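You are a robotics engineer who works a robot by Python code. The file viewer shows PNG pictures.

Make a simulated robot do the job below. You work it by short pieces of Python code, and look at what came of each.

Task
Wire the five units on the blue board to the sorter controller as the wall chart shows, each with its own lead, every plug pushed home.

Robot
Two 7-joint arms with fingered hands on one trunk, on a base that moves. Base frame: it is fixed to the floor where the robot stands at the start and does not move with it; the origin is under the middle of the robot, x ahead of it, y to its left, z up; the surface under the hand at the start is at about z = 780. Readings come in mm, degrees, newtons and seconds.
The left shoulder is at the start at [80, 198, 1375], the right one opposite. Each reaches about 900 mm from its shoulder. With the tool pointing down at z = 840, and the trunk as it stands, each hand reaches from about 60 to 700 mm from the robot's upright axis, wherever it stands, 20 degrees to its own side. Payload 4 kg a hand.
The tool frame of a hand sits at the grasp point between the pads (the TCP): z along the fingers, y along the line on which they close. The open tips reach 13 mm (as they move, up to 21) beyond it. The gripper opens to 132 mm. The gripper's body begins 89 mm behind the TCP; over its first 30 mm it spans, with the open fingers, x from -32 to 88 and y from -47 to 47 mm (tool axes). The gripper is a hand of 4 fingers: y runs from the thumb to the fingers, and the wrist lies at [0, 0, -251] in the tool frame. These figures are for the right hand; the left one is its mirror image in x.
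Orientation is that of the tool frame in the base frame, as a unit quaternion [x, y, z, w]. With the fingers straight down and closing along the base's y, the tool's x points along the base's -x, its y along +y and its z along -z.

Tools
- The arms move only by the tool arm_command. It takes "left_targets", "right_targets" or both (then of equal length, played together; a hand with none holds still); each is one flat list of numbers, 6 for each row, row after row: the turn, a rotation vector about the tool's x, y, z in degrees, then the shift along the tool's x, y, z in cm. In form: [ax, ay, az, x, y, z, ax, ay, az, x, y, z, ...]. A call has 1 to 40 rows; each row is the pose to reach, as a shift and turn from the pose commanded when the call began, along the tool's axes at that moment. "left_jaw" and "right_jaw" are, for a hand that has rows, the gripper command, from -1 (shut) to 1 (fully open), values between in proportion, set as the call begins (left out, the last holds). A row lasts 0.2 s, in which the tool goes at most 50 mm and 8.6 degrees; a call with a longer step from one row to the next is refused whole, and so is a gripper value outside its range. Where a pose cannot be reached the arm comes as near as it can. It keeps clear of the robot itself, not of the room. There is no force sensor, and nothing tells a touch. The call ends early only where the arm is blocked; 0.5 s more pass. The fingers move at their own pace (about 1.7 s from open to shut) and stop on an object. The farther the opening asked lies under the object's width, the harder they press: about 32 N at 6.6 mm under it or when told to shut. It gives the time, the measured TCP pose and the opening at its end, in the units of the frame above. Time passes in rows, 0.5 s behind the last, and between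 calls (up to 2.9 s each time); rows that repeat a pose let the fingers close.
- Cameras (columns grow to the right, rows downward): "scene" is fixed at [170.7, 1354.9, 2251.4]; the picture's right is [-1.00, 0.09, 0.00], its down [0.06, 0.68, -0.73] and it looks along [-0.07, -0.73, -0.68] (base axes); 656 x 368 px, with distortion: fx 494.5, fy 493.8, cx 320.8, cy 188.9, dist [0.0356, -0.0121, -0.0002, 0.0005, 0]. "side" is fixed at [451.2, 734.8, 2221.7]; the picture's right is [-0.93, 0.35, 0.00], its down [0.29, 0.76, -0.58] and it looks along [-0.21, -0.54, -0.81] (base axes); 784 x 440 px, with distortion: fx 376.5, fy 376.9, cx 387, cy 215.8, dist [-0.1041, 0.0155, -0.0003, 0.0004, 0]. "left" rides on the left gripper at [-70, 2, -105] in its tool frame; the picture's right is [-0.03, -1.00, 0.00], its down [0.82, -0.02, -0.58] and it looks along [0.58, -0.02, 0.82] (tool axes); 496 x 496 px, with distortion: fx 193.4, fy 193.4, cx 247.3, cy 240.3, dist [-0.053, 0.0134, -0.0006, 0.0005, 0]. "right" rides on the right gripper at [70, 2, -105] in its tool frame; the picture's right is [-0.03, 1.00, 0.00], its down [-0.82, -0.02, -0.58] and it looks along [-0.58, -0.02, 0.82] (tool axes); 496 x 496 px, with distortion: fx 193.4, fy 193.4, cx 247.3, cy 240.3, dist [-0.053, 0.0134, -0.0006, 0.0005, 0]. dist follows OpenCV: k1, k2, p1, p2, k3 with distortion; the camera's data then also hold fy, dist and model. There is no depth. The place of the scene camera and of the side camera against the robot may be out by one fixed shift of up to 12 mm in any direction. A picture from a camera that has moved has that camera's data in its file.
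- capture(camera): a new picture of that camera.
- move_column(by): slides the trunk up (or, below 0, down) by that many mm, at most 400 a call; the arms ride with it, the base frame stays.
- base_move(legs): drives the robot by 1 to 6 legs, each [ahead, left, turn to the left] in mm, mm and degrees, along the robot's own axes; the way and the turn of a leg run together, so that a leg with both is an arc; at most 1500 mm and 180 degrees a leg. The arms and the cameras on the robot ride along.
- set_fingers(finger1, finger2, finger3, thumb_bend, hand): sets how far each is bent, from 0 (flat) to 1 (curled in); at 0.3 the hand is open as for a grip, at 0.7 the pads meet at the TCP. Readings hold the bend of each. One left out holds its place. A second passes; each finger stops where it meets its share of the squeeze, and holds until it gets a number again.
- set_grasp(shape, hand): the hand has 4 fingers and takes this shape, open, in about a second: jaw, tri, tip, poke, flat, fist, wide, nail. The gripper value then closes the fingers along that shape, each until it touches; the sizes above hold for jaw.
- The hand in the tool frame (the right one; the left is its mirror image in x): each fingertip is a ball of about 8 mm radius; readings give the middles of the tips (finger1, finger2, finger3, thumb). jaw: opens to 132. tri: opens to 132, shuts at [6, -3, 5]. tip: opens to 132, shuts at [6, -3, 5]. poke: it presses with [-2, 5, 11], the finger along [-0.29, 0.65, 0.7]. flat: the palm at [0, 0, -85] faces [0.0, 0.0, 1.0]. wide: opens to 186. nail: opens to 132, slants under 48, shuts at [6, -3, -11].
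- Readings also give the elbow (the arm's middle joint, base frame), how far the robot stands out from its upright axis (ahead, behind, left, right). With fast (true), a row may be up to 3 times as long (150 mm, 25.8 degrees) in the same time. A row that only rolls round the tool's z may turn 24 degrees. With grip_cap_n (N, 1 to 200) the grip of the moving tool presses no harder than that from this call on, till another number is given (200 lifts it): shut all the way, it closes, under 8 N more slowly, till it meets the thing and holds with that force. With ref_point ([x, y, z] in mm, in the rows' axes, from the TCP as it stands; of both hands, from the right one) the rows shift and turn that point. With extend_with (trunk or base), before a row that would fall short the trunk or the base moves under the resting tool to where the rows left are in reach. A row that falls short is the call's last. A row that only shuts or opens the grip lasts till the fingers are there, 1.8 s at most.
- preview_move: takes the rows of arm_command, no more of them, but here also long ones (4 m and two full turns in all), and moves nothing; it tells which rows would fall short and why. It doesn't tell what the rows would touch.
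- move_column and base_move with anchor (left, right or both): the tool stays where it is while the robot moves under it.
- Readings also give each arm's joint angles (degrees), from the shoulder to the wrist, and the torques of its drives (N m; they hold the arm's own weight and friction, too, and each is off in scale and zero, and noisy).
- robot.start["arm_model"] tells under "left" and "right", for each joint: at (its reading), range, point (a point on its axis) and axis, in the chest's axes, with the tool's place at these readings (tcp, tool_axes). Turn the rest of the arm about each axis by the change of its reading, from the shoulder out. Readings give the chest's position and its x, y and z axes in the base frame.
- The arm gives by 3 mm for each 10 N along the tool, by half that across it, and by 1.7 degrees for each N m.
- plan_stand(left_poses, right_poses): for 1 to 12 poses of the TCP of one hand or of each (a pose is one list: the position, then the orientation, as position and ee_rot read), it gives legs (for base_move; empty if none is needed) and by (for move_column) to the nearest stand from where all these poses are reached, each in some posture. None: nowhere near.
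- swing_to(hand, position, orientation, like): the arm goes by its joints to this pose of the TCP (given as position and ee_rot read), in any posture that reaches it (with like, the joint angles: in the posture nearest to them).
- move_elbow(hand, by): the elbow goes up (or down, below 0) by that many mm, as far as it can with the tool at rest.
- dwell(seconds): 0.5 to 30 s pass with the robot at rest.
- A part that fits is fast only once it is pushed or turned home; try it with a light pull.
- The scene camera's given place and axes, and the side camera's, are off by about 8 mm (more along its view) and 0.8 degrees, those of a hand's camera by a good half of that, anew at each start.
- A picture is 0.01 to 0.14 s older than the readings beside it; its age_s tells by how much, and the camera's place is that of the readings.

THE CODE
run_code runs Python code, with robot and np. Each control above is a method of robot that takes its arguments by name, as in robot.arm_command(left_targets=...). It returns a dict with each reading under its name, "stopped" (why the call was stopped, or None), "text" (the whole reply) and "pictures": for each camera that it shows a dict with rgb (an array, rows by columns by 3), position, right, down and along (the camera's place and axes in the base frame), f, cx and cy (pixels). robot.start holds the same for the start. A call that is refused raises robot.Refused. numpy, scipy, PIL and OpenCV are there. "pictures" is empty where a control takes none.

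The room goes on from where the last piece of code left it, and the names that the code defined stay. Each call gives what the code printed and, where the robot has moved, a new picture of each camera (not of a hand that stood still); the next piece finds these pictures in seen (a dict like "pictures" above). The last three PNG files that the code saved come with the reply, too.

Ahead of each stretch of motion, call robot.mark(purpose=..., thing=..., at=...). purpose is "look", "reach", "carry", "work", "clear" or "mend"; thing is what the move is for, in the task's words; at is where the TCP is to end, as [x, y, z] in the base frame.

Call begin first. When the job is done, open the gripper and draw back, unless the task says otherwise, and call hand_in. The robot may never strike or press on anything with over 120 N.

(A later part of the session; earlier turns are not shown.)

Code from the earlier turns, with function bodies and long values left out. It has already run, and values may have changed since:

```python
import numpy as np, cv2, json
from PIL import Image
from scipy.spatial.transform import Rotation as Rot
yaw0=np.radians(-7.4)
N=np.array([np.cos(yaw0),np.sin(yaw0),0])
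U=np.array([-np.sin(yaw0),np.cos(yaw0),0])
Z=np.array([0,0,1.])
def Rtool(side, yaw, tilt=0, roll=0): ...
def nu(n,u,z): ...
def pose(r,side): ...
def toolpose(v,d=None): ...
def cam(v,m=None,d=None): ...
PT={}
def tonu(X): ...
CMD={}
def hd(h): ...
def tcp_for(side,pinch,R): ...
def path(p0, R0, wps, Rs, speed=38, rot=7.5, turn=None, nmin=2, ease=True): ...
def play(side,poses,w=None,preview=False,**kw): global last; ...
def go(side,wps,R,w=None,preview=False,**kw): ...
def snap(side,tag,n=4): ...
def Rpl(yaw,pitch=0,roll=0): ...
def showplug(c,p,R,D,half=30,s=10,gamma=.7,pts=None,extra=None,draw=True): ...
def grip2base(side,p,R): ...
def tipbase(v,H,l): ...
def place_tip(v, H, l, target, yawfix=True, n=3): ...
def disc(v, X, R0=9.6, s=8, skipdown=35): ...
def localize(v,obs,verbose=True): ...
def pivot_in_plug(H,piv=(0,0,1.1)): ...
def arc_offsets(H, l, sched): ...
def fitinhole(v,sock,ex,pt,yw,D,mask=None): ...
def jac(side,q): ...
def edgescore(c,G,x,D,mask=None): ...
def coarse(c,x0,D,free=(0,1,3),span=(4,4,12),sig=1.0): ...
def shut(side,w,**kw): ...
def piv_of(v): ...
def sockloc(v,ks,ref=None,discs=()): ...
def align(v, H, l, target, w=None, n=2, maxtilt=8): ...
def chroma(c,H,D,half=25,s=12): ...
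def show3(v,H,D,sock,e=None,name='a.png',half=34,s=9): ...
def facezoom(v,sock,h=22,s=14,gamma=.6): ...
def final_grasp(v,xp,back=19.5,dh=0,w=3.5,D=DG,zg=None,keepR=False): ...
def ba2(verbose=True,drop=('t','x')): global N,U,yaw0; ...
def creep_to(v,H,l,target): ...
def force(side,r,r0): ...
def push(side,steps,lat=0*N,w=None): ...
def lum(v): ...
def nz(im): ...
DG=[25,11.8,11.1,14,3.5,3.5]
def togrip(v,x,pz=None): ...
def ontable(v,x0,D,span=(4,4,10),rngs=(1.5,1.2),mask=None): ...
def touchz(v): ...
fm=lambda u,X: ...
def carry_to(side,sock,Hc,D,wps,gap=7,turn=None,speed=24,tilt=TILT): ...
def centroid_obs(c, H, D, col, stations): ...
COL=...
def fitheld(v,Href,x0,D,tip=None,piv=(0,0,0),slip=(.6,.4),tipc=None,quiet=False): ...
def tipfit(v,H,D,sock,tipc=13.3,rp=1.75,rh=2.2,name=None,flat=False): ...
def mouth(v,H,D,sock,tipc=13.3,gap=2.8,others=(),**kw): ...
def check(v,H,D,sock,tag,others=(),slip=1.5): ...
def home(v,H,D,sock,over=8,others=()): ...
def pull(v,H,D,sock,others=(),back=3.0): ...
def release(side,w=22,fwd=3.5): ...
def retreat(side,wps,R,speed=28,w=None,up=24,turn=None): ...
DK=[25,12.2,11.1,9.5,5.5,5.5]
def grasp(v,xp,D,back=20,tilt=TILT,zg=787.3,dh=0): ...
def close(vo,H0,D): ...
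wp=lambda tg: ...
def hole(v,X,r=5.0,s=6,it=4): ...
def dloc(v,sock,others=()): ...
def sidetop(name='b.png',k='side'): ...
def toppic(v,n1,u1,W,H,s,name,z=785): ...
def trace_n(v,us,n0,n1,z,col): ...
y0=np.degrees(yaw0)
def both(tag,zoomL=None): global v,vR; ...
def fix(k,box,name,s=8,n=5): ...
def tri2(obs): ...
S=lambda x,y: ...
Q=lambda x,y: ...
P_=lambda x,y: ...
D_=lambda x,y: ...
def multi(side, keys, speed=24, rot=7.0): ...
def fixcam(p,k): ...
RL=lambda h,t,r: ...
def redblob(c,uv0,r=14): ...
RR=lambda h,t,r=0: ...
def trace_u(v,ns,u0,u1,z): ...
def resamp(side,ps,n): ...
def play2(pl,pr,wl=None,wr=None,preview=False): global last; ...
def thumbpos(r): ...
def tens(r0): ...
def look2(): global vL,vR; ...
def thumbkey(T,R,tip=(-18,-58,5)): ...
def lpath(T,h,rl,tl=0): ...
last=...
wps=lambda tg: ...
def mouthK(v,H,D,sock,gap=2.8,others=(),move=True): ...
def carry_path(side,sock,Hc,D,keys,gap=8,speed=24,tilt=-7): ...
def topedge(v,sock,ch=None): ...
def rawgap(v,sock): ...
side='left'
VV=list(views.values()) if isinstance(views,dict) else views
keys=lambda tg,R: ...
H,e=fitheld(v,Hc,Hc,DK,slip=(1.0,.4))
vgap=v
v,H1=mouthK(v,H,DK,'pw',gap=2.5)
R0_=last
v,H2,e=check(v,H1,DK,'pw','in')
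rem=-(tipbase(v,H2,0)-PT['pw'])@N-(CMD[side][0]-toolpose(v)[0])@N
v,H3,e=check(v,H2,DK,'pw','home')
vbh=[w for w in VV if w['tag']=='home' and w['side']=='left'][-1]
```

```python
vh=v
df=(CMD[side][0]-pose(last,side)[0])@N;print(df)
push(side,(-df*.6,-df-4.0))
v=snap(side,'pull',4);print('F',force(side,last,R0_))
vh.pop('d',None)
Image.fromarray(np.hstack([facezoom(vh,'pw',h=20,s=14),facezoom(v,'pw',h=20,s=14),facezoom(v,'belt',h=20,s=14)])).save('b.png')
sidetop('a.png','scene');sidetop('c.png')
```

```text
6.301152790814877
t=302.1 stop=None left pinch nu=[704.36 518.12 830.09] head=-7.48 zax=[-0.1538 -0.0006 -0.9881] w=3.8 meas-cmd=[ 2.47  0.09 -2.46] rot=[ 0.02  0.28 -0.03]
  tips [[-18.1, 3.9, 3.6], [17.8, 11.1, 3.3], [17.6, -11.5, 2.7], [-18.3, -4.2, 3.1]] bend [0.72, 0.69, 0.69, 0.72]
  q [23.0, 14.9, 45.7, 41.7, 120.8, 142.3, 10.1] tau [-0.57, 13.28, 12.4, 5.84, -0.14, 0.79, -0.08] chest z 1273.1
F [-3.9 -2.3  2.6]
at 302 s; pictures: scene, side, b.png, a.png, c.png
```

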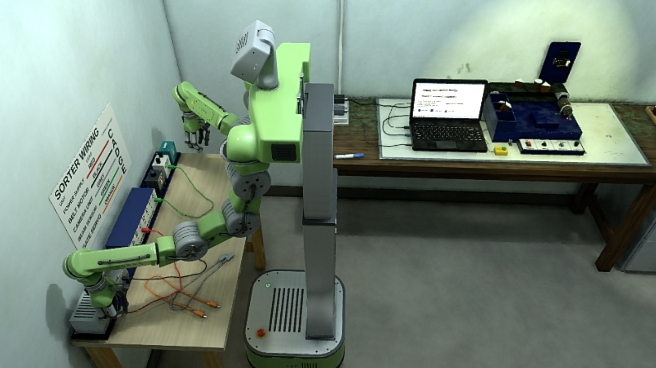

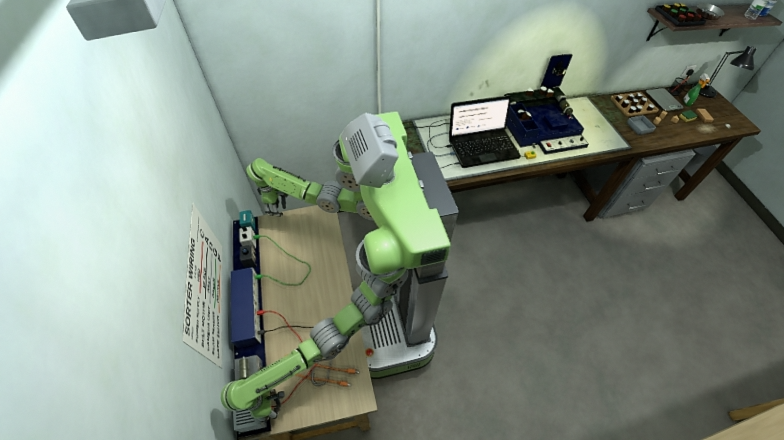

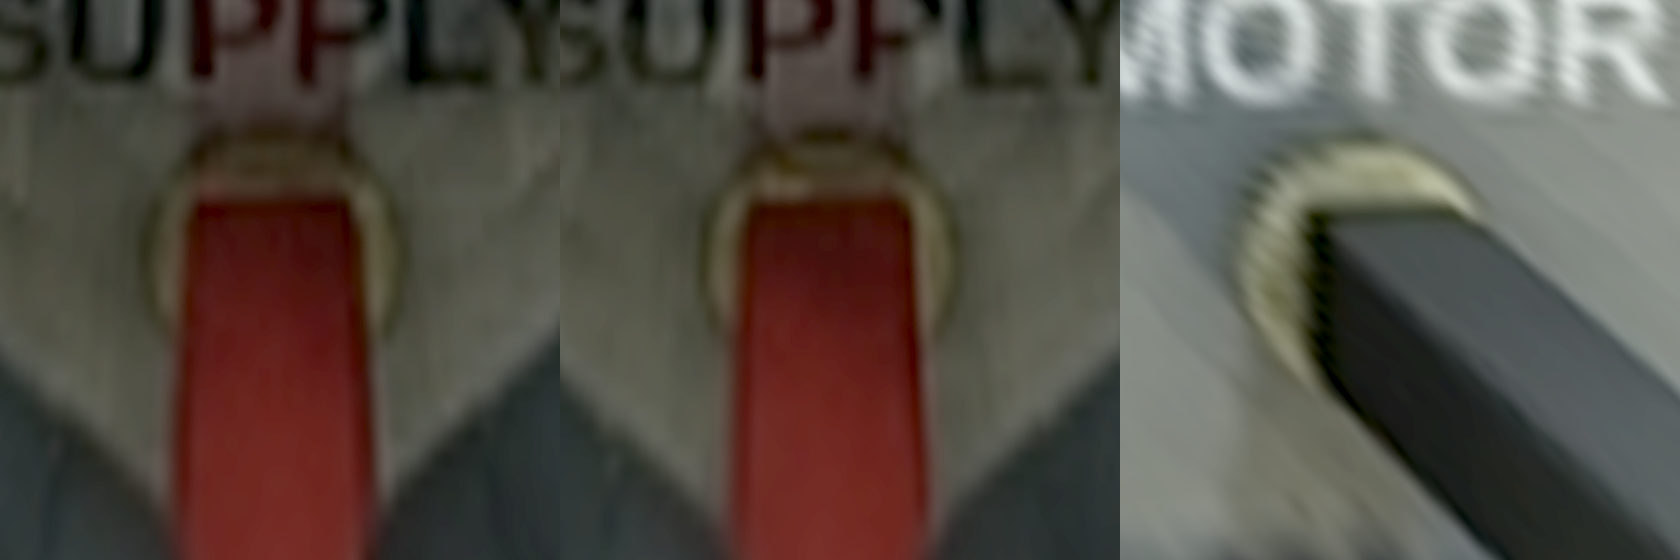

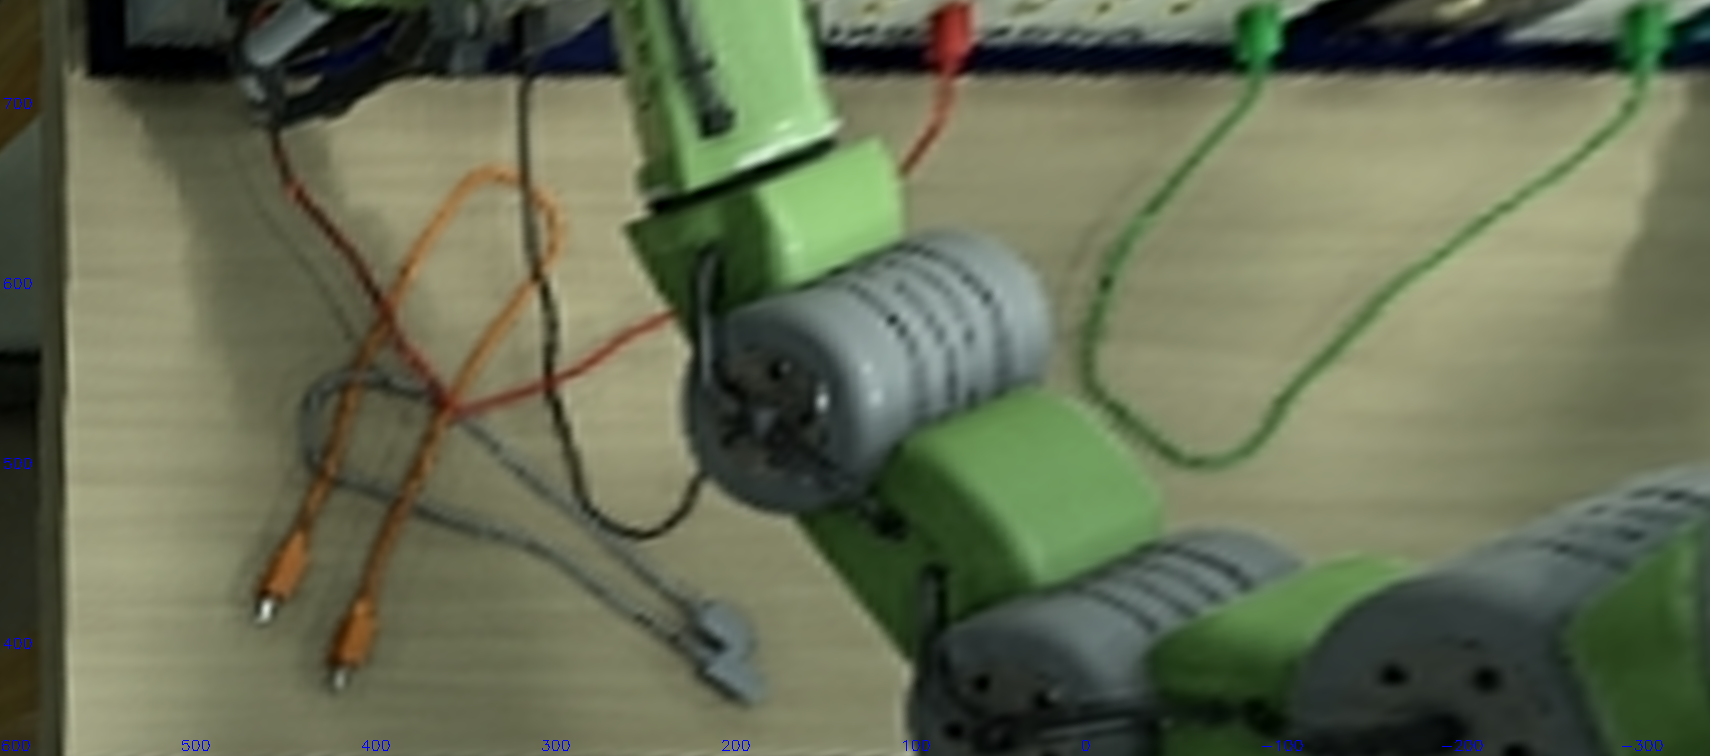

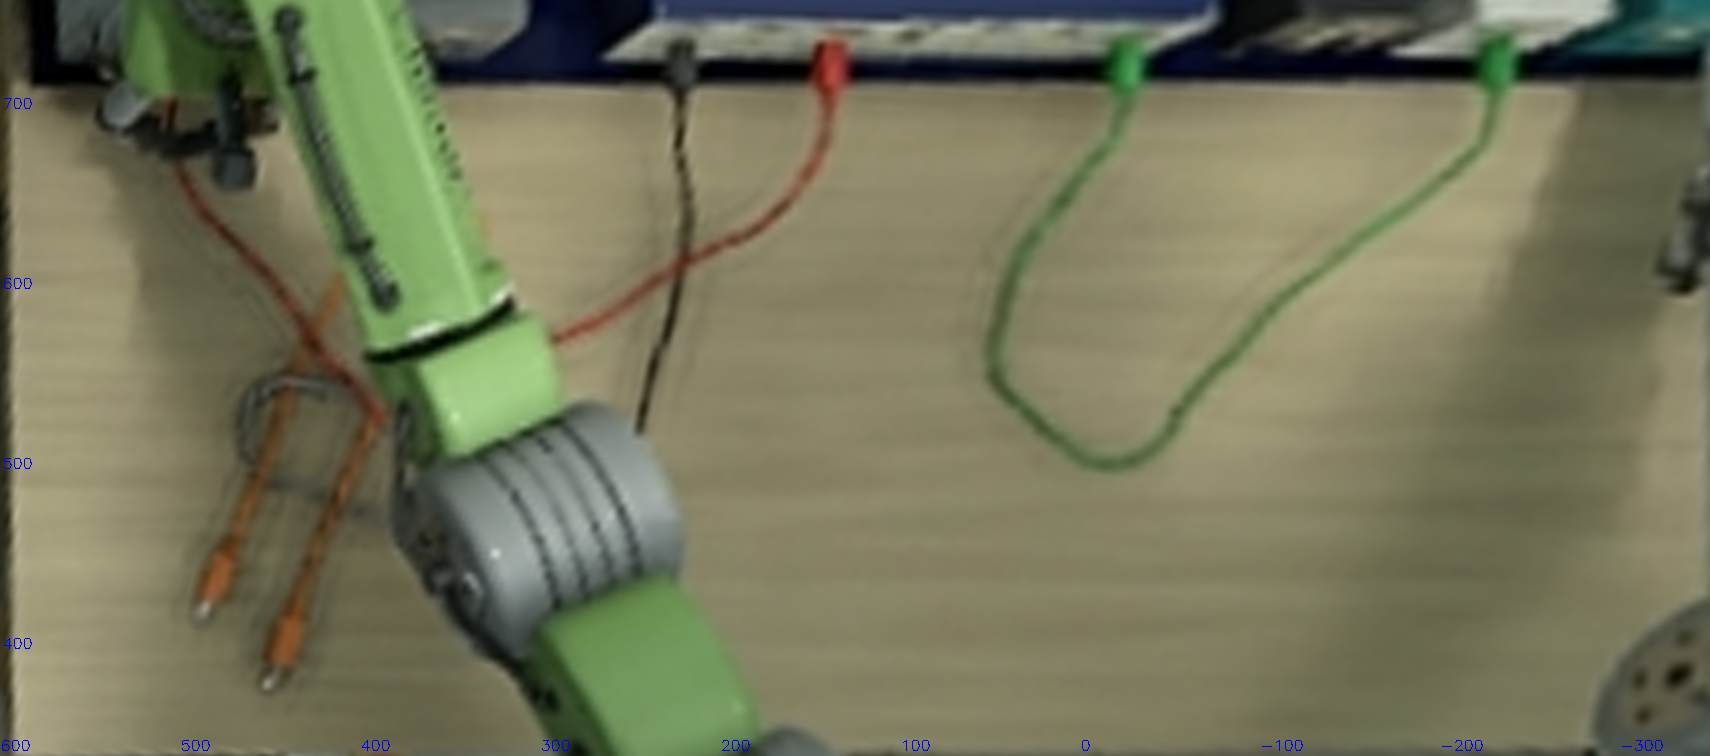

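```python
p_=fix('scene',(130,235,250,335),'a.png',s=10,n=6)
vR=snap('right','idle',3)
Image.fromarray(cv2.resize(cam(v)['rgb'].astype(np.uint8)[:250],None,fx=3,fy=3,interpolation=cv2.INTER_CUBIC)).save('b.png')
```

```text
at 302 s; pictures: a.png, b.png
```

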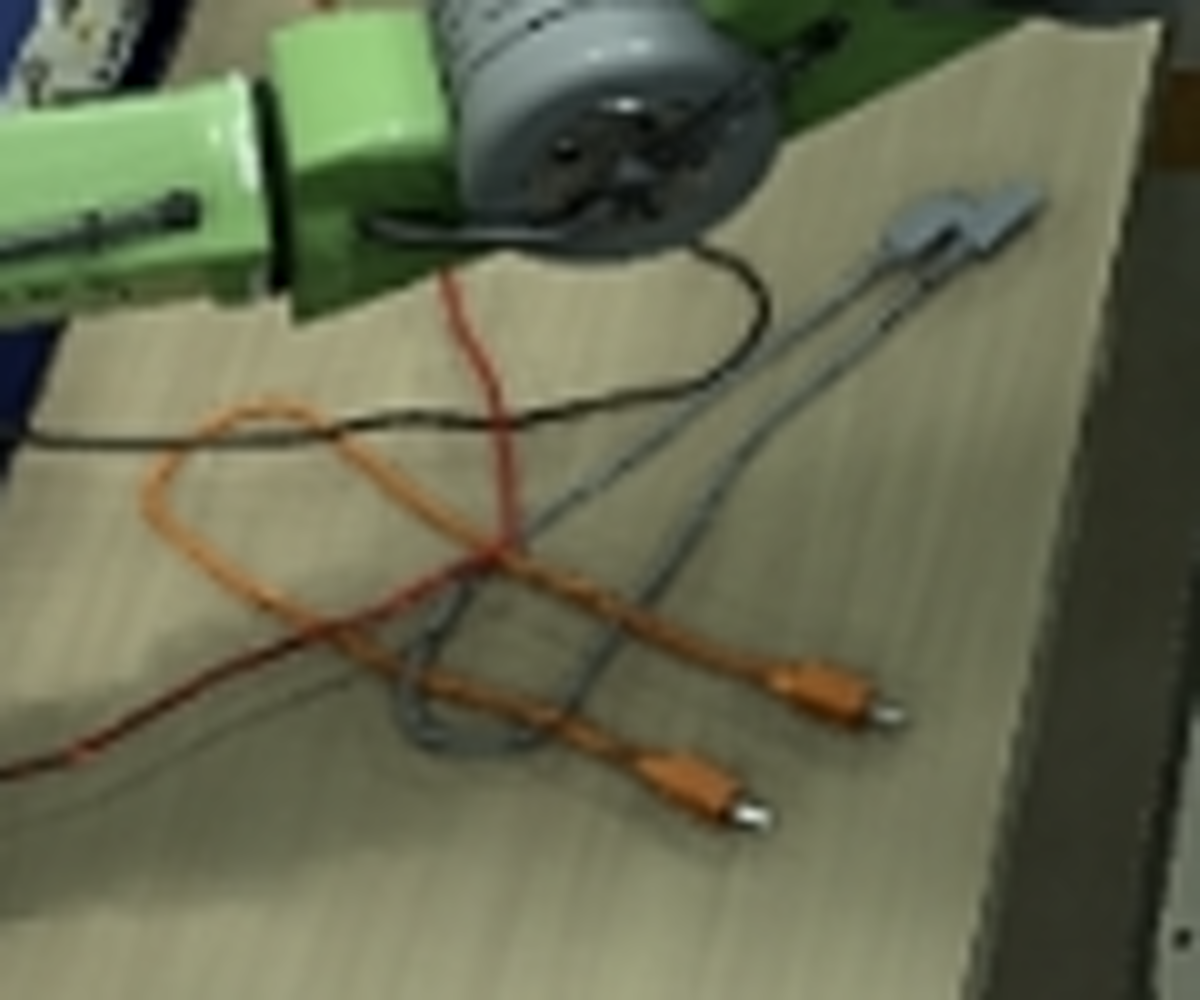

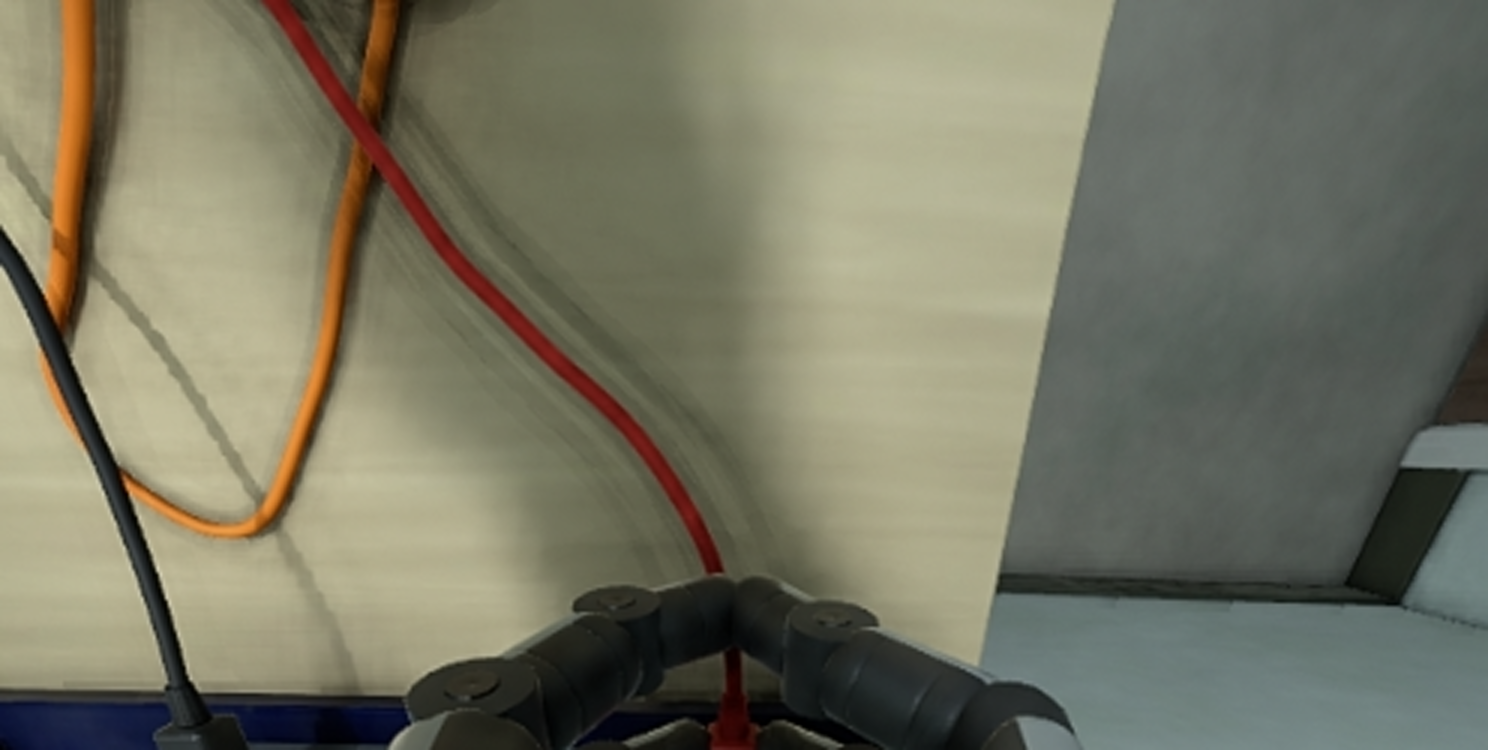

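```python
sv=CMD['left'];CMD['left']=(sv[0]+N*3,sv[1])
Ro=RL(-200,-8,0)
def retreat2(side,wps,R,speed=30,up=24,turn=None,rot=8.0):
    p,R0=CMD[side];a=path(p,R0,[p+Z*up-N*4],R0,speed=14,ease=False)
    b=path(a[-1][0],R0,[tcp_for(side,q,R) for q in wps],R,speed=speed,turn=turn,rot=rot)
    return a+b
pl=retreat2('left',[nu(640,510,880),nu(500,470,870),nu(412,443,835),nu(408,444,812)],Ro,turn=-200,rot=8.3)
print(len(pl),max(np.linalg.norm(Rot.from_matrix(b[1]@a[1].T).as_rotvec()) for a,b in zip(pl,pl[1:]))*57.3)
CMD['left']=sv
print(play('left',pl,preview=True)['text'])
print([tonu(grip2base('left',*q)[0]).round(0).tolist() for q in pl[::4]])
```

```text
34 8.025402933221935
left hand would fall short: row 18, 27, 28, 29, 30, 31, 32, 33, 34 (row 18: the arm would meet the robot's body; short by 4.0 mm and 3.0 degrees; another posture of the arm reaches the last pose; with extend_with the robot looks for a place from which the rows are in reach)
left fingertips at the last pose, as now bent (base frame): [[497.0, 372.0, 818.0], [468.0, 394.0, 814.0], [459.0, 376.0, 814.0], [494.0, 364.0, 819.0]]
[[703.0, 518.0, 845.0], [695.0, 514.0, 861.0], [665.0, 496.0, 875.0], [613.0, 475.0, 876.0], [558.0, 459.0, 872.0], [504.0, 449.0, 865.0], [454.0, 443.0, 851.0], [415.0, 441.0, 831.0], [408.0, 444.0, 813.0]]
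at 302 s; pictures: scene, side
```

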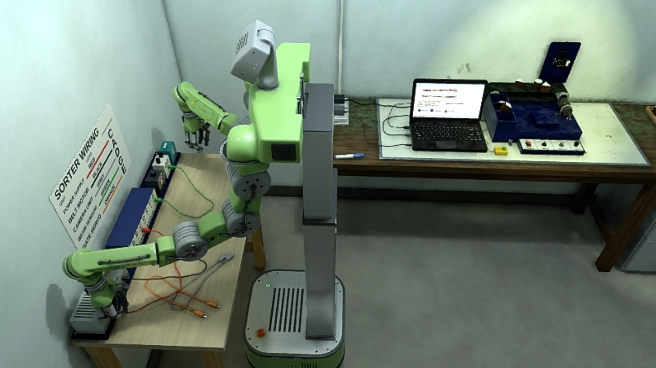

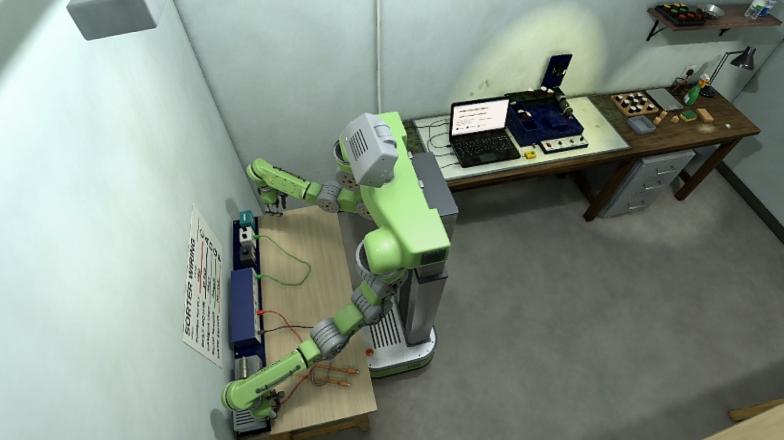

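```python
print([(j['range']) for j in robot.start['arm_model']['left']['joints']] if 'joints' in robot.start['arm_model']['left'] else robot.start['arm_model']['left'])
def pv(side,poses):
    t=play(side,poses,preview=True)['text'];return t.split('\n')[0]
for wps in ([nu(640,510,880),nu(500,470,870),nu(412,443,835),nu(408,444,812)],[nu(640,510,860),nu(500,470,845),nu(412,443,828),nu(408,444,812)]):
    CMD['left']=(sv[0]+N*3,sv[1])
    pl=retreat2('left',wps,Ro,turn=160,rot=8.0)
    CMD['left']=sv
    print(len(pl),pv('left',pl))
```

```text
{'at': [49.37, -18.9, 80.1, 56.8, 106.07, 163.61, 146.71], 'range': [[-107.0, 107.0], [-66.0, 124.0], [-26.0, 95.0], [2.0, 147.0], [-164.0, 164.0], [-164.0, 164.0], [-172.0, 172.0]], 'point': [[78.3, 196.3, 100.4], [78.4, 196.4, 0.4], [43.2, 155.3, -158.6], [150.4, 280.2, -207.7], [217.5, 358.4, -193.5], [336.7, 497.3, -95.8], [336.8, 497.4, -165.8]], 'axis': [[-0.0012, -0.0008, 1.0], [0.7589, -0.6512, 0.0003], [0.7589, -0.6512, 0.0003], [0.7589, -0.6512, 0.0003], [-0.5744, -0.6696, -0.4707], [-0.7245, -0.4759, 0.4986], [-0.0015, -0.001, 1.0]], 'slides': [False, False, False, False, False, False, False], 'tcp': [337.1, 497.6, -347.2], 'tool_axes': [[-1.0, -0.0001, -0.0015], [-0.0001, 1.0, 0.001], [0.0015, 0.001, -1.0]]}
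29 left hand would fall short: row 19, 20, 21, 22, 23, 24, 25, 26, 27, 28, 29 (row 19: the arm would meet the robot's body; short by 6.0 mm and 3.0 degrees; another posture of the arm reaches the last pose; with extend_with the robot looks for a place from which the rows are in reach)
29 every row is in reach
at 302 s; pictures: scene, side
```

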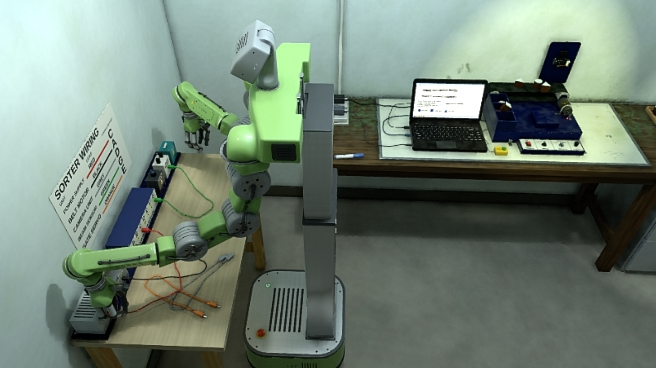

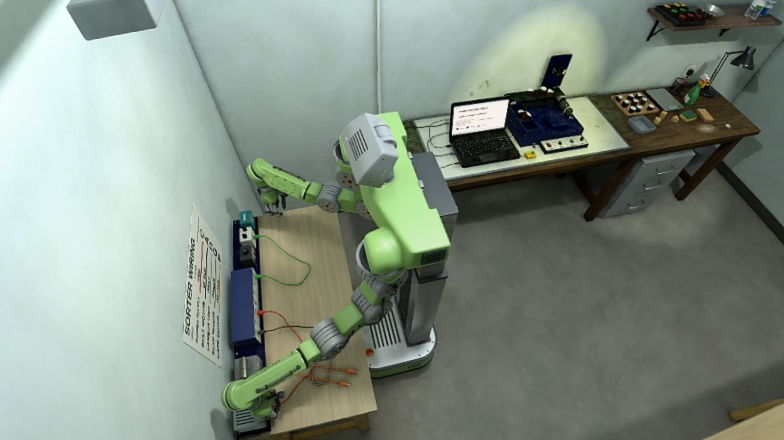

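```python
side='left'
robot.mark(purpose='clear',thing='red plug in the POWER SUPPLY socket',at=(CMD[side][0]+Z*24).tolist())
p,R=CMD[side];play(side,[(p+N*3-Z*1,R)]);shut(side,24)
vpw=snap(side,'pw released',3)
pl=retreat2('left',[nu(640,510,860),nu(500,470,845),nu(412,443,828),nu(408,444,812)],Ro,turn=160,rot=8.0)
t=pv('left',pl);print(t)
if 'every row' in t:
    robot.mark(purpose='reach',thing='orange lead plug',at=pl[-1][0].tolist())
    play(side,pl)
    vL=snap(side,'over o2',4)
    toppic(vL,560,540,380,230,4,'a.png',z=786)
    Image.fromarray(facezoom(vpw,'pw',h=30,s=10)).save('b.png')
```

```text
t=303.0 stop=None left pinch nu=[704.55 518.37 829.83] head=-7.37 zax=[-0.1518 -0.0026 -0.9884] w=3.9 meas-cmd=[-0.36  0.31 -1.76] rot=[-0.07  0.16  0.1 ]
  tips [[-18.1, 3.9, 3.6], [18.0, 12.0, 3.0], [17.6, -10.8, 3.2], [-18.3, -4.2, 3.1]] bend [0.72, 0.69, 0.7, 0.72]
  q [23.0, 15.8, 44.8, 41.5, 121.3, 141.7, 10.6] tau [-0.99, 14.22, 12.63, 6.04, 0.01, 0.08, -0.03] chest z 1271.7
t=304.1 stop=None left pinch nu=[703.4  516.36 830.43] head=-7.48 zax=[-0.1517 -0.0025 -0.9884] w=24.1 meas-cmd=[-1.51 -1.66 -1.16] rot=[-0.08  0.16 -0.02]
  tips [[-18.2, 20.3, 5.7], [18.5, 20.8, 6.0], [18.1, -21.2, 4.9], [-19.1, -19.4, 5.4]] bend [0.63, 0.62, 0.62, 0.63]
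  q [23.0, 15.7, 44.8, 41.5, 121.3, 141.7, 10.5] tau [-0.49, 13.79, 12.5, 5.93, -0.23, 0.13, 0.03] chest z 1272.0
every row is in reach
t=310.4 stop=None left pinch nu=[409.03 442.51 812.88] head=151.91 zax=[ 0.1295 -0.0445 -0.9906] w=23.3 meas-cmd=[ 1.01 -1.6   0.84] rot=[ 0.23  0.05 -0.31]
  tips [[-18.2, 20.3, 5.7], [18.5, 20.8, 6.0], [17.6, -19.9, 5.8], [-19.1, -19.4, 5.4]] bend [0.63, 0.62, 0.63, 0.63]
  q [43.7, -29.9, 15.2, 132.4, 125.1, 151.1, 146.2] tau [-1.01, 0.93, 5.47, 6.1, 0.09, 0.12, 0.06] chest z 1277.4
at 310 s; pictures: scene, left, side, a.png, b.png
```

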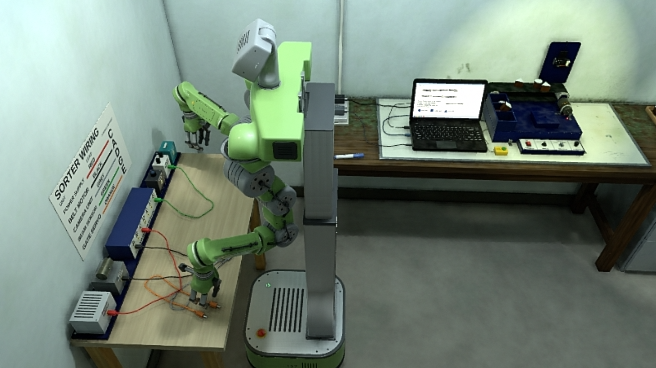

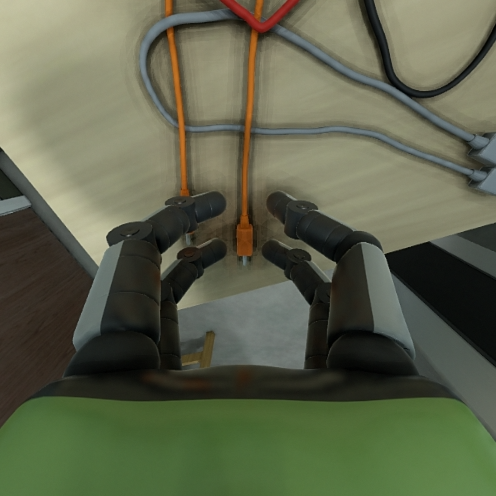

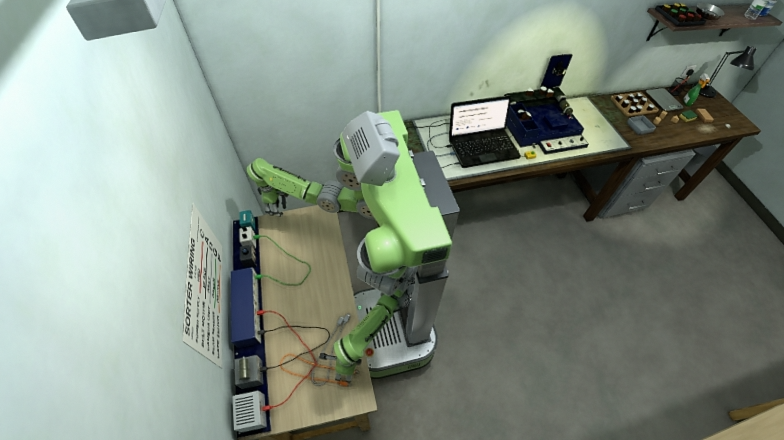

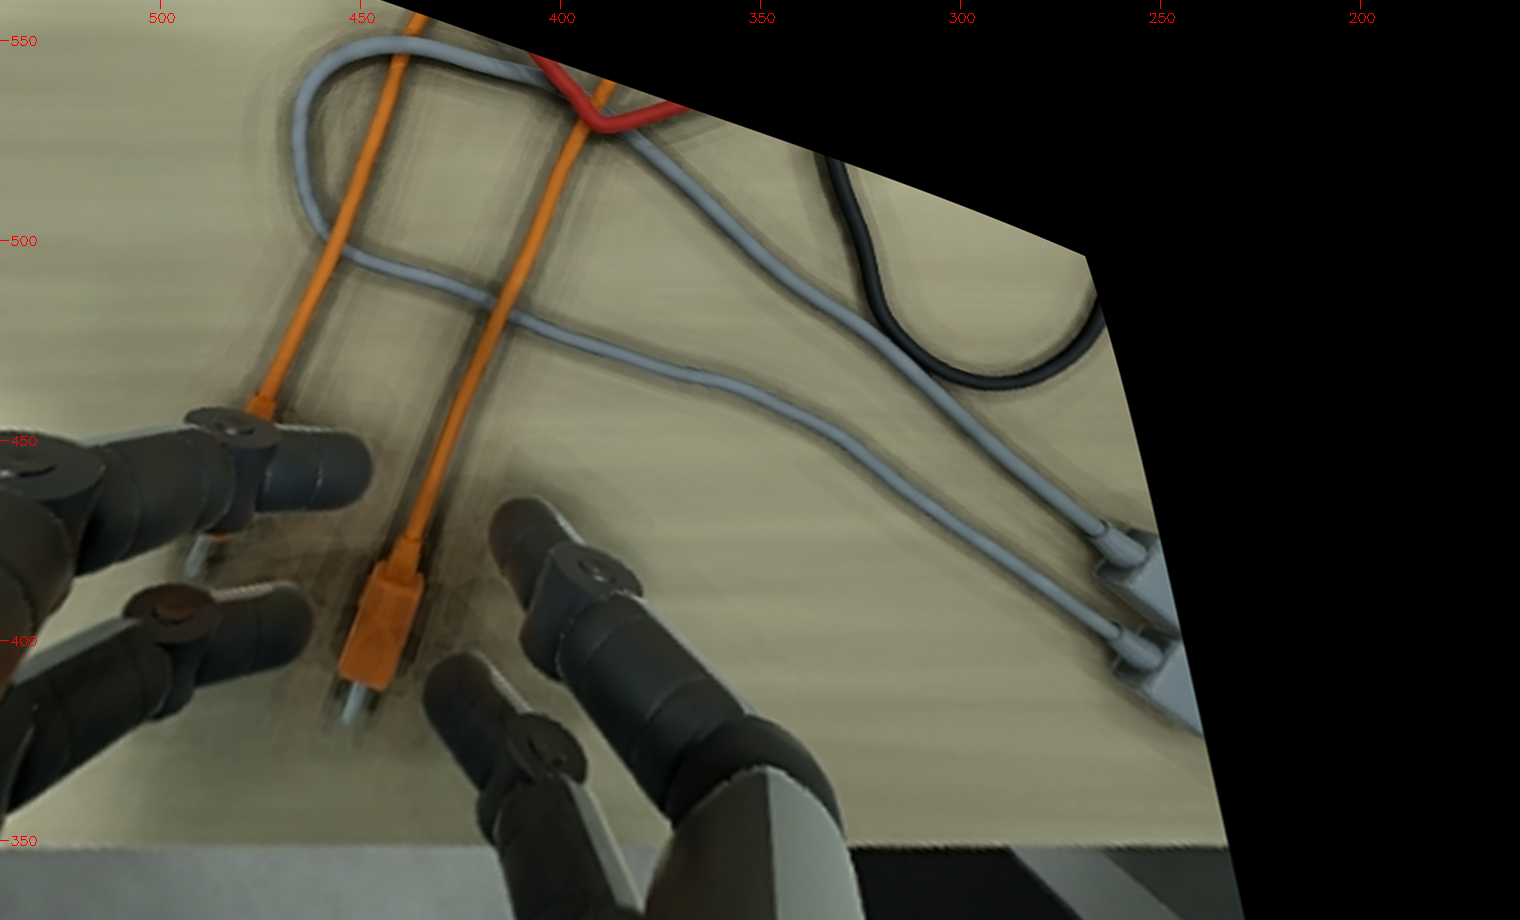

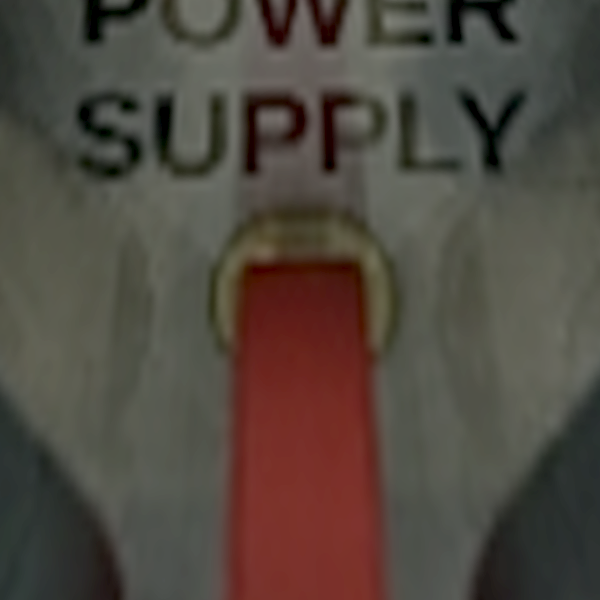

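```python
print(COL)
CUR='orange';THING='orange lead plug, to socket E'
x,e=ontable(vL,np.r_[nu(392,448,786),y0+161,0,0],DG,span=(4,4,6))
print(tonu(x[:3]),x[3:],x[3]-y0)
Image.fromarray(showplug(cam(vL),x[:3],Rpl(*x[3:]),DG,40,10,pts=e)).save('a.png')
sidetop('b.png')
```

```text
{'green': <function <lambda> at 0x7f5acbc23600>, 'red': <function <lambda> at 0x7f5acbc23560>, 'orange': <function <lambda> at 0x7f5acbc236a0>, 'black': <function <lambda> at 0x7f5acbc227a0>, 'grey': <function <lambda> at 0x7f5acbc22ca0>}
[392.81882425 449.09605417 786.28711293] [152.41068347   0.18770969  -0.02696419] 160.15854845023637
at 310 s; pictures: a.png, b.png
```

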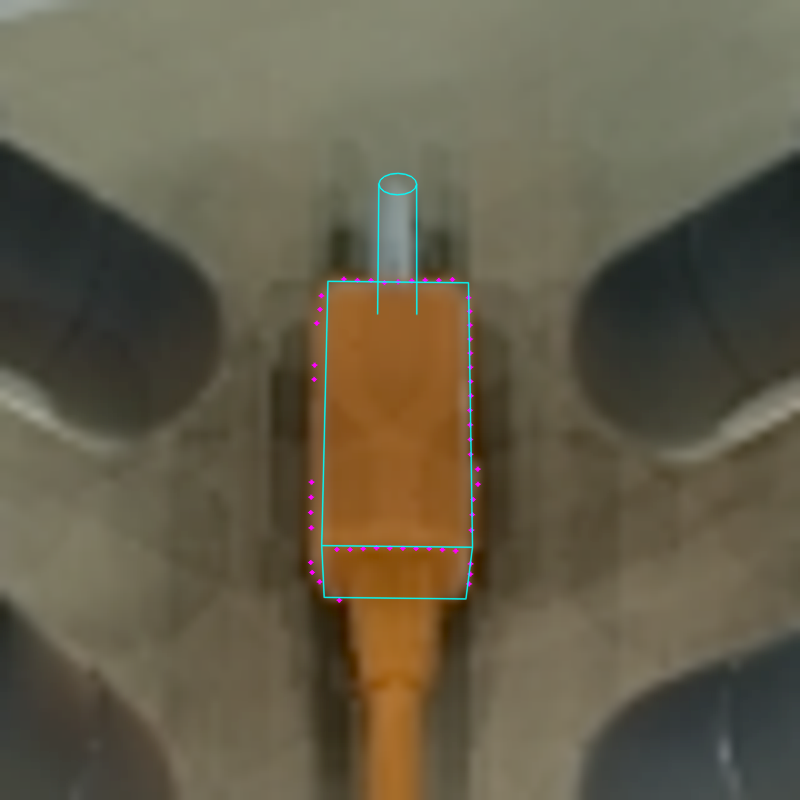

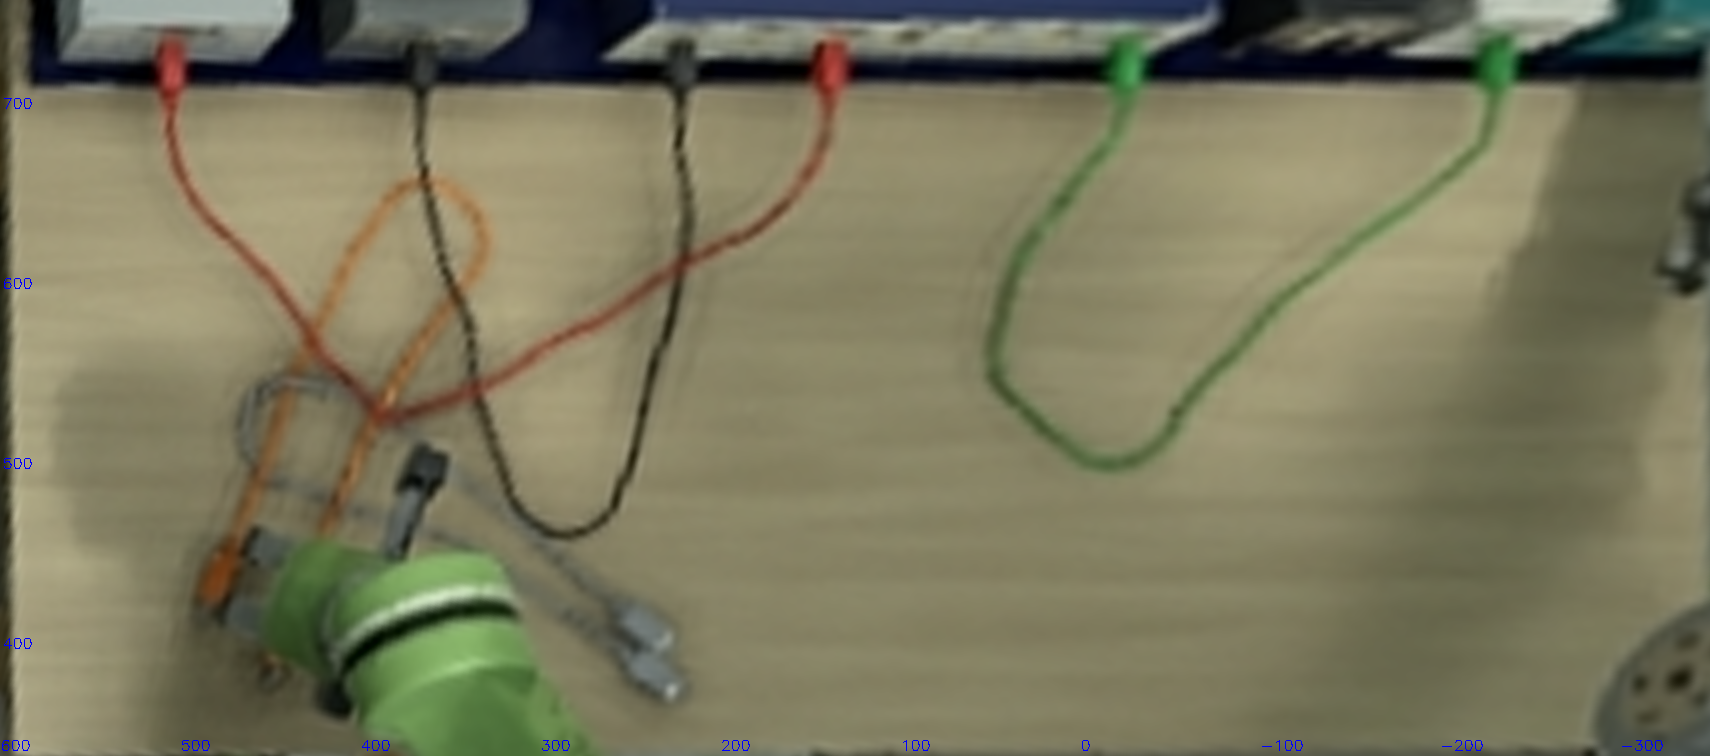

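```python
def grasp2(v,xp,D,back=20,tilt=-8,zg=787.3,w=None,lat=0,dh=0,roll=0):
    side=v['side'];pm,Rm=toolpose(v);pc,Rc_=CMD[side];CMD[side]=((pm+pc)/2,Rc_)
    R=Rtool(side,xp[3]+dh,tilt,roll);g=xp[:3]-hd(xp[3])*back+np.cross(Z,hd(xp[3]))*lat;g[2]=zg
    robot.mark(purpose='reach',thing=THING,at=tcp_for(side,g,R).tolist())
    r0=last;go(side,[np.r_[g[:2],802],g],R,speed=10,w=w);print('F',force(side,last,r0))
    vo=snap(side,'open at plug',4);touchz(vo)
    x,e=ontable(vo,xp,D,span=(2,2,4));H0=togrip(vo,x);print('open',H0.round(2),'pivot',pivot_in_plug(H0,(0,0,0)).round(2))
    Image.fromarray(showplug(cam(vo),x[:3],Rpl(*x[3:]),D,55,7,pts=e)).save('a.png')
    return vo,H0
vo,H0=grasp2(vL,x,DG,back=20,tilt=-9,w=20,lat=0.2)
l=pivot_in_plug(H0,(0,0,0))
if -22<l[0]<-17.5 and abs(l[1])<2.5 and l[2]<4.5: v,Hc=close(vo,H0,DG)
```

```text
t=311.4 stop=None left pinch nu=[410.36 442.06 789.24] head=152.24 zax=[ 0.1433 -0.0476 -0.9885] w=20.3 meas-cmd=[-1.18 -0.13  1.85] rot=[ 0.35  0.21 -0.13]
  tips [[-17.8, 16.7, 4.5], [18.6, 19.1, 4.5], [17.8, -18.2, 5.3], [-18.5, -18.0, 4.8]] bend [0.64, 0.64, 0.64, 0.64]
  q [43.9, -27.8, 8.8, 132.4, 133.7, 140.8, 154.1] tau [-0.9, 0.45, 3.35, 4.06, -0.01, 0.09, 0.06] chest z 1276.7
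F [ 0.6  0.2 -7.1]
pinch z 789.57
open [19.76  0.12  0.13  1.33  8.87 -0.09] pivot [-19.54   0.33   2.92]
t=312.9 stop=None left pinch nu=[411.87 441.35 787.64] head=152.24 zax=[ 0.1433 -0.0476 -0.9885] w=3.4 meas-cmd=[ 0.32 -0.83  0.25] rot=[ 0.35  0.21 -0.13]
  tips [[-17.5, 5.1, 4.0], [18.0, 11.0, 4.1], [17.9, -11.3, 3.5], [-17.1, -4.2, 3.8]] bend [0.72, 0.69, 0.69, 0.72]
  q [43.9, -27.8, 8.7, 132.4, 134.0, 140.4, 154.4] tau [-0.4, 0.31, 4.06, 5.3, 0.13, 0.12, 0.06] chest z 1276.5
held [19.    0.02  2.4   0.29 11.28 -0.26] pivot [-19.11   0.07   1.36] was [-19.79   0.     1.34] W 12.9 nco 5 sd [0.31 0.13 0.35 0.32 0.85 0.94]
at 313 s; pictures: scene, left, side, a.png, b.png
```

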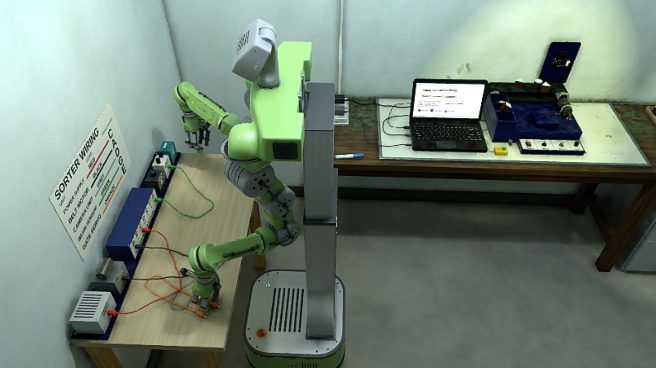

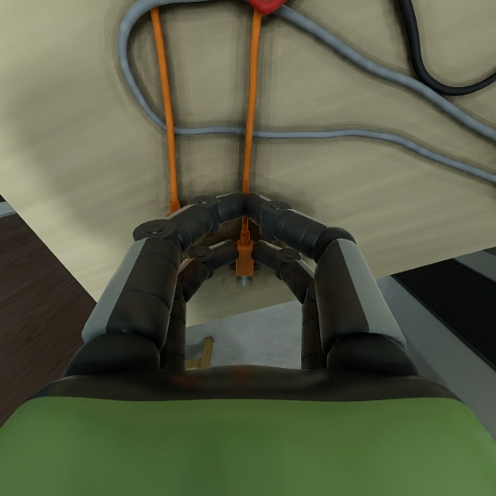

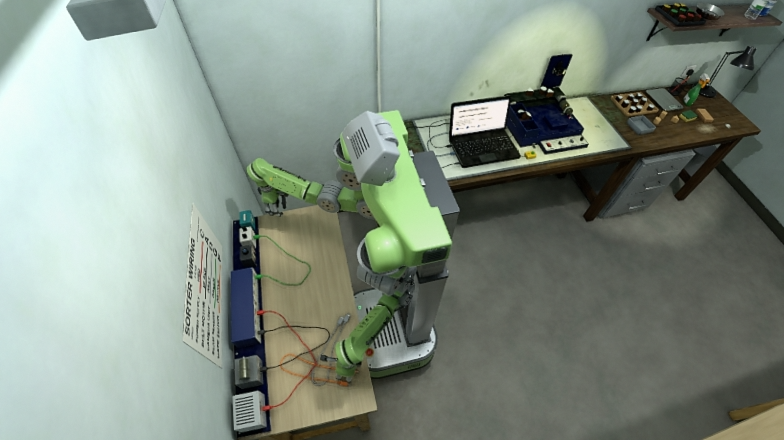

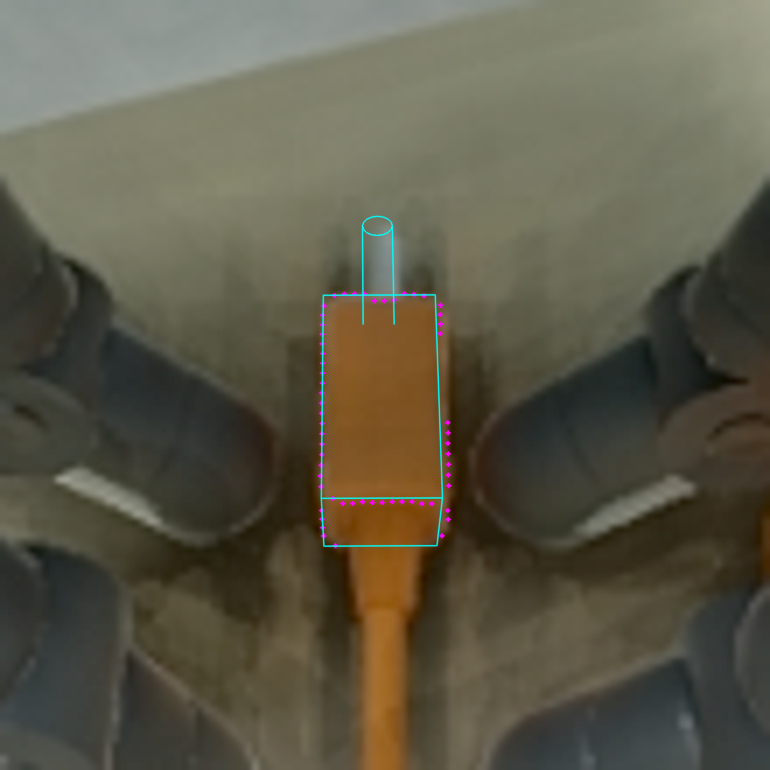

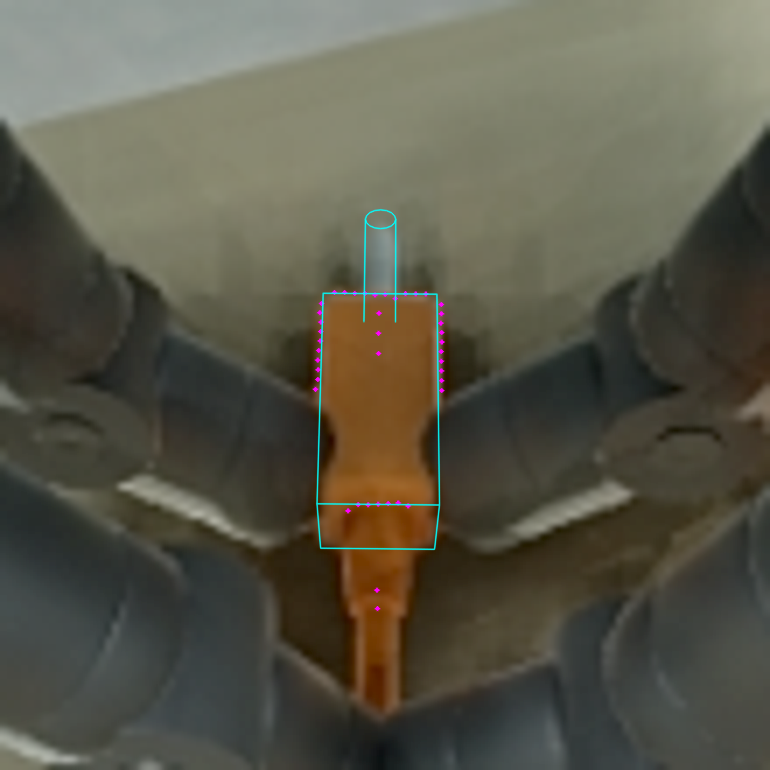

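```python
def multi2(side,keys,speed=24,rot=7.0,start=None,ease=(True,True)):
    # smooth path through (pinch, heading rel. N, tilt, roll) keys, headings unwrapped
    X=np.array([np.r_[k[0],np.array(k[1:],float)*speed/rot] for k in [start]+list(keys)])
    for _ in range(4):
        q=[X[0]]
        for i in range(len(X)-1):
            a,b=X[i],X[i+1]
            if i>0:q.append(.75*a+.25*b)
            if i<len(X)-2:q.append(.25*a+.75*b)
        X=np.array(q+[X[-1]])
    d=np.diff(X,axis=0);s=np.r_[0,np.cumsum(np.maximum(np.linalg.norm(d[:,:3],axis=1),np.linalg.norm(d[:,3:],axis=1)))]+np.arange(len(X))*1e-9
    n=int(np.ceil(1.22*s[-1]/speed));t=np.arange(1,n+1)/n;a=.15;vm=1/(1-a)
    t=np.where(t<a,vm*t*t/2/a,np.where(t>1-a,1-vm*(1-t)**2/2/a,vm*(t-a/2)));out=[]
    for x_ in t:
        y=np.array([np.interp(x_*s[-1],s,X[:,j]) for j in range(6)]);h,tl,rl=y[3:]*rot/speed;R=Rtool(side,y0+h,tl,rl)
        out.append((tcp_for(side,y[:3],R),R))
    return out
def cur(side,near=0):
    pg,Rg=grip2base(side,*CMD[side]);e=Rot.from_matrix(Rg).as_euler('ZXY',degrees=True);h=e[0]-y0;h=near+(h-near+180)%360-180
    return (pg,h,-e[2],e[1])
st=cur('left',160);print(st[1:],y0,np.degrees(yaw0))
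def tgt(side,sock,Hc,D,gap,tilt):
    R=Rtool(side,np.degrees(yaw0),tilt);Rg=R@Rtool(side,0).T
    return PT[sock]-N*gap-Rg@(np.array([Hc[0],0,Hc[2]])+Rpl(0,Hc[4])[:,0]*D[3])
tg=tgt('left','E',Hc,DG,10,-9);dz=Z*100
k1=[(nu(440,420,925)-dz,145,-9,0),(nu(490,350,945)-dz,95,-9,0),(nu(540,280,940)-dz,30,-9,0),(nu(565,230,915)-dz,0,-9,0)]
pp=multi2('left',k1,start=st,speed=22,rot=7.5);print(len(pp),pv('left',pp))
k2=k1+[(nu(610,130,865)-dz,-5,-9,0),(tg-N*30+Z*4-dz,0,-9,0),(tg-dz,0,-9,0)]
pp=multi2('left',k2,start=st,speed=30,rot=8);print(len(pp),pv('left',pp[:40]))
```

```text
(np.float64(160.15854845023637), np.float64(-9.0), np.float64(0.0)) -7.747864976331827 -7.691698278500266
27 left hand would fall short: row 11, 12, 13, 14, 15, 16, 17, 18, 19, 20, 21, 22, 23, 24, 25, 26, 27 (row 11: the arm would meet the robot's body; short by 5.0 mm and 3.0 degrees; another posture of the arm reaches the last pose; with extend_with the robot looks for a place from which the rows are in reach)
33 left hand would fall short: row 11, 12, 13, 14, 15, 16, 17, 18, 19, 20, 21, 22, 23, 24 (row 11: the arm would meet the robot's body; short by 10.0 mm and 7.0 degrees; another posture of the arm reaches the last pose; with extend_with the robot looks for a place from which the rows are in reach)
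at 313 s; pictures: scene, side
```

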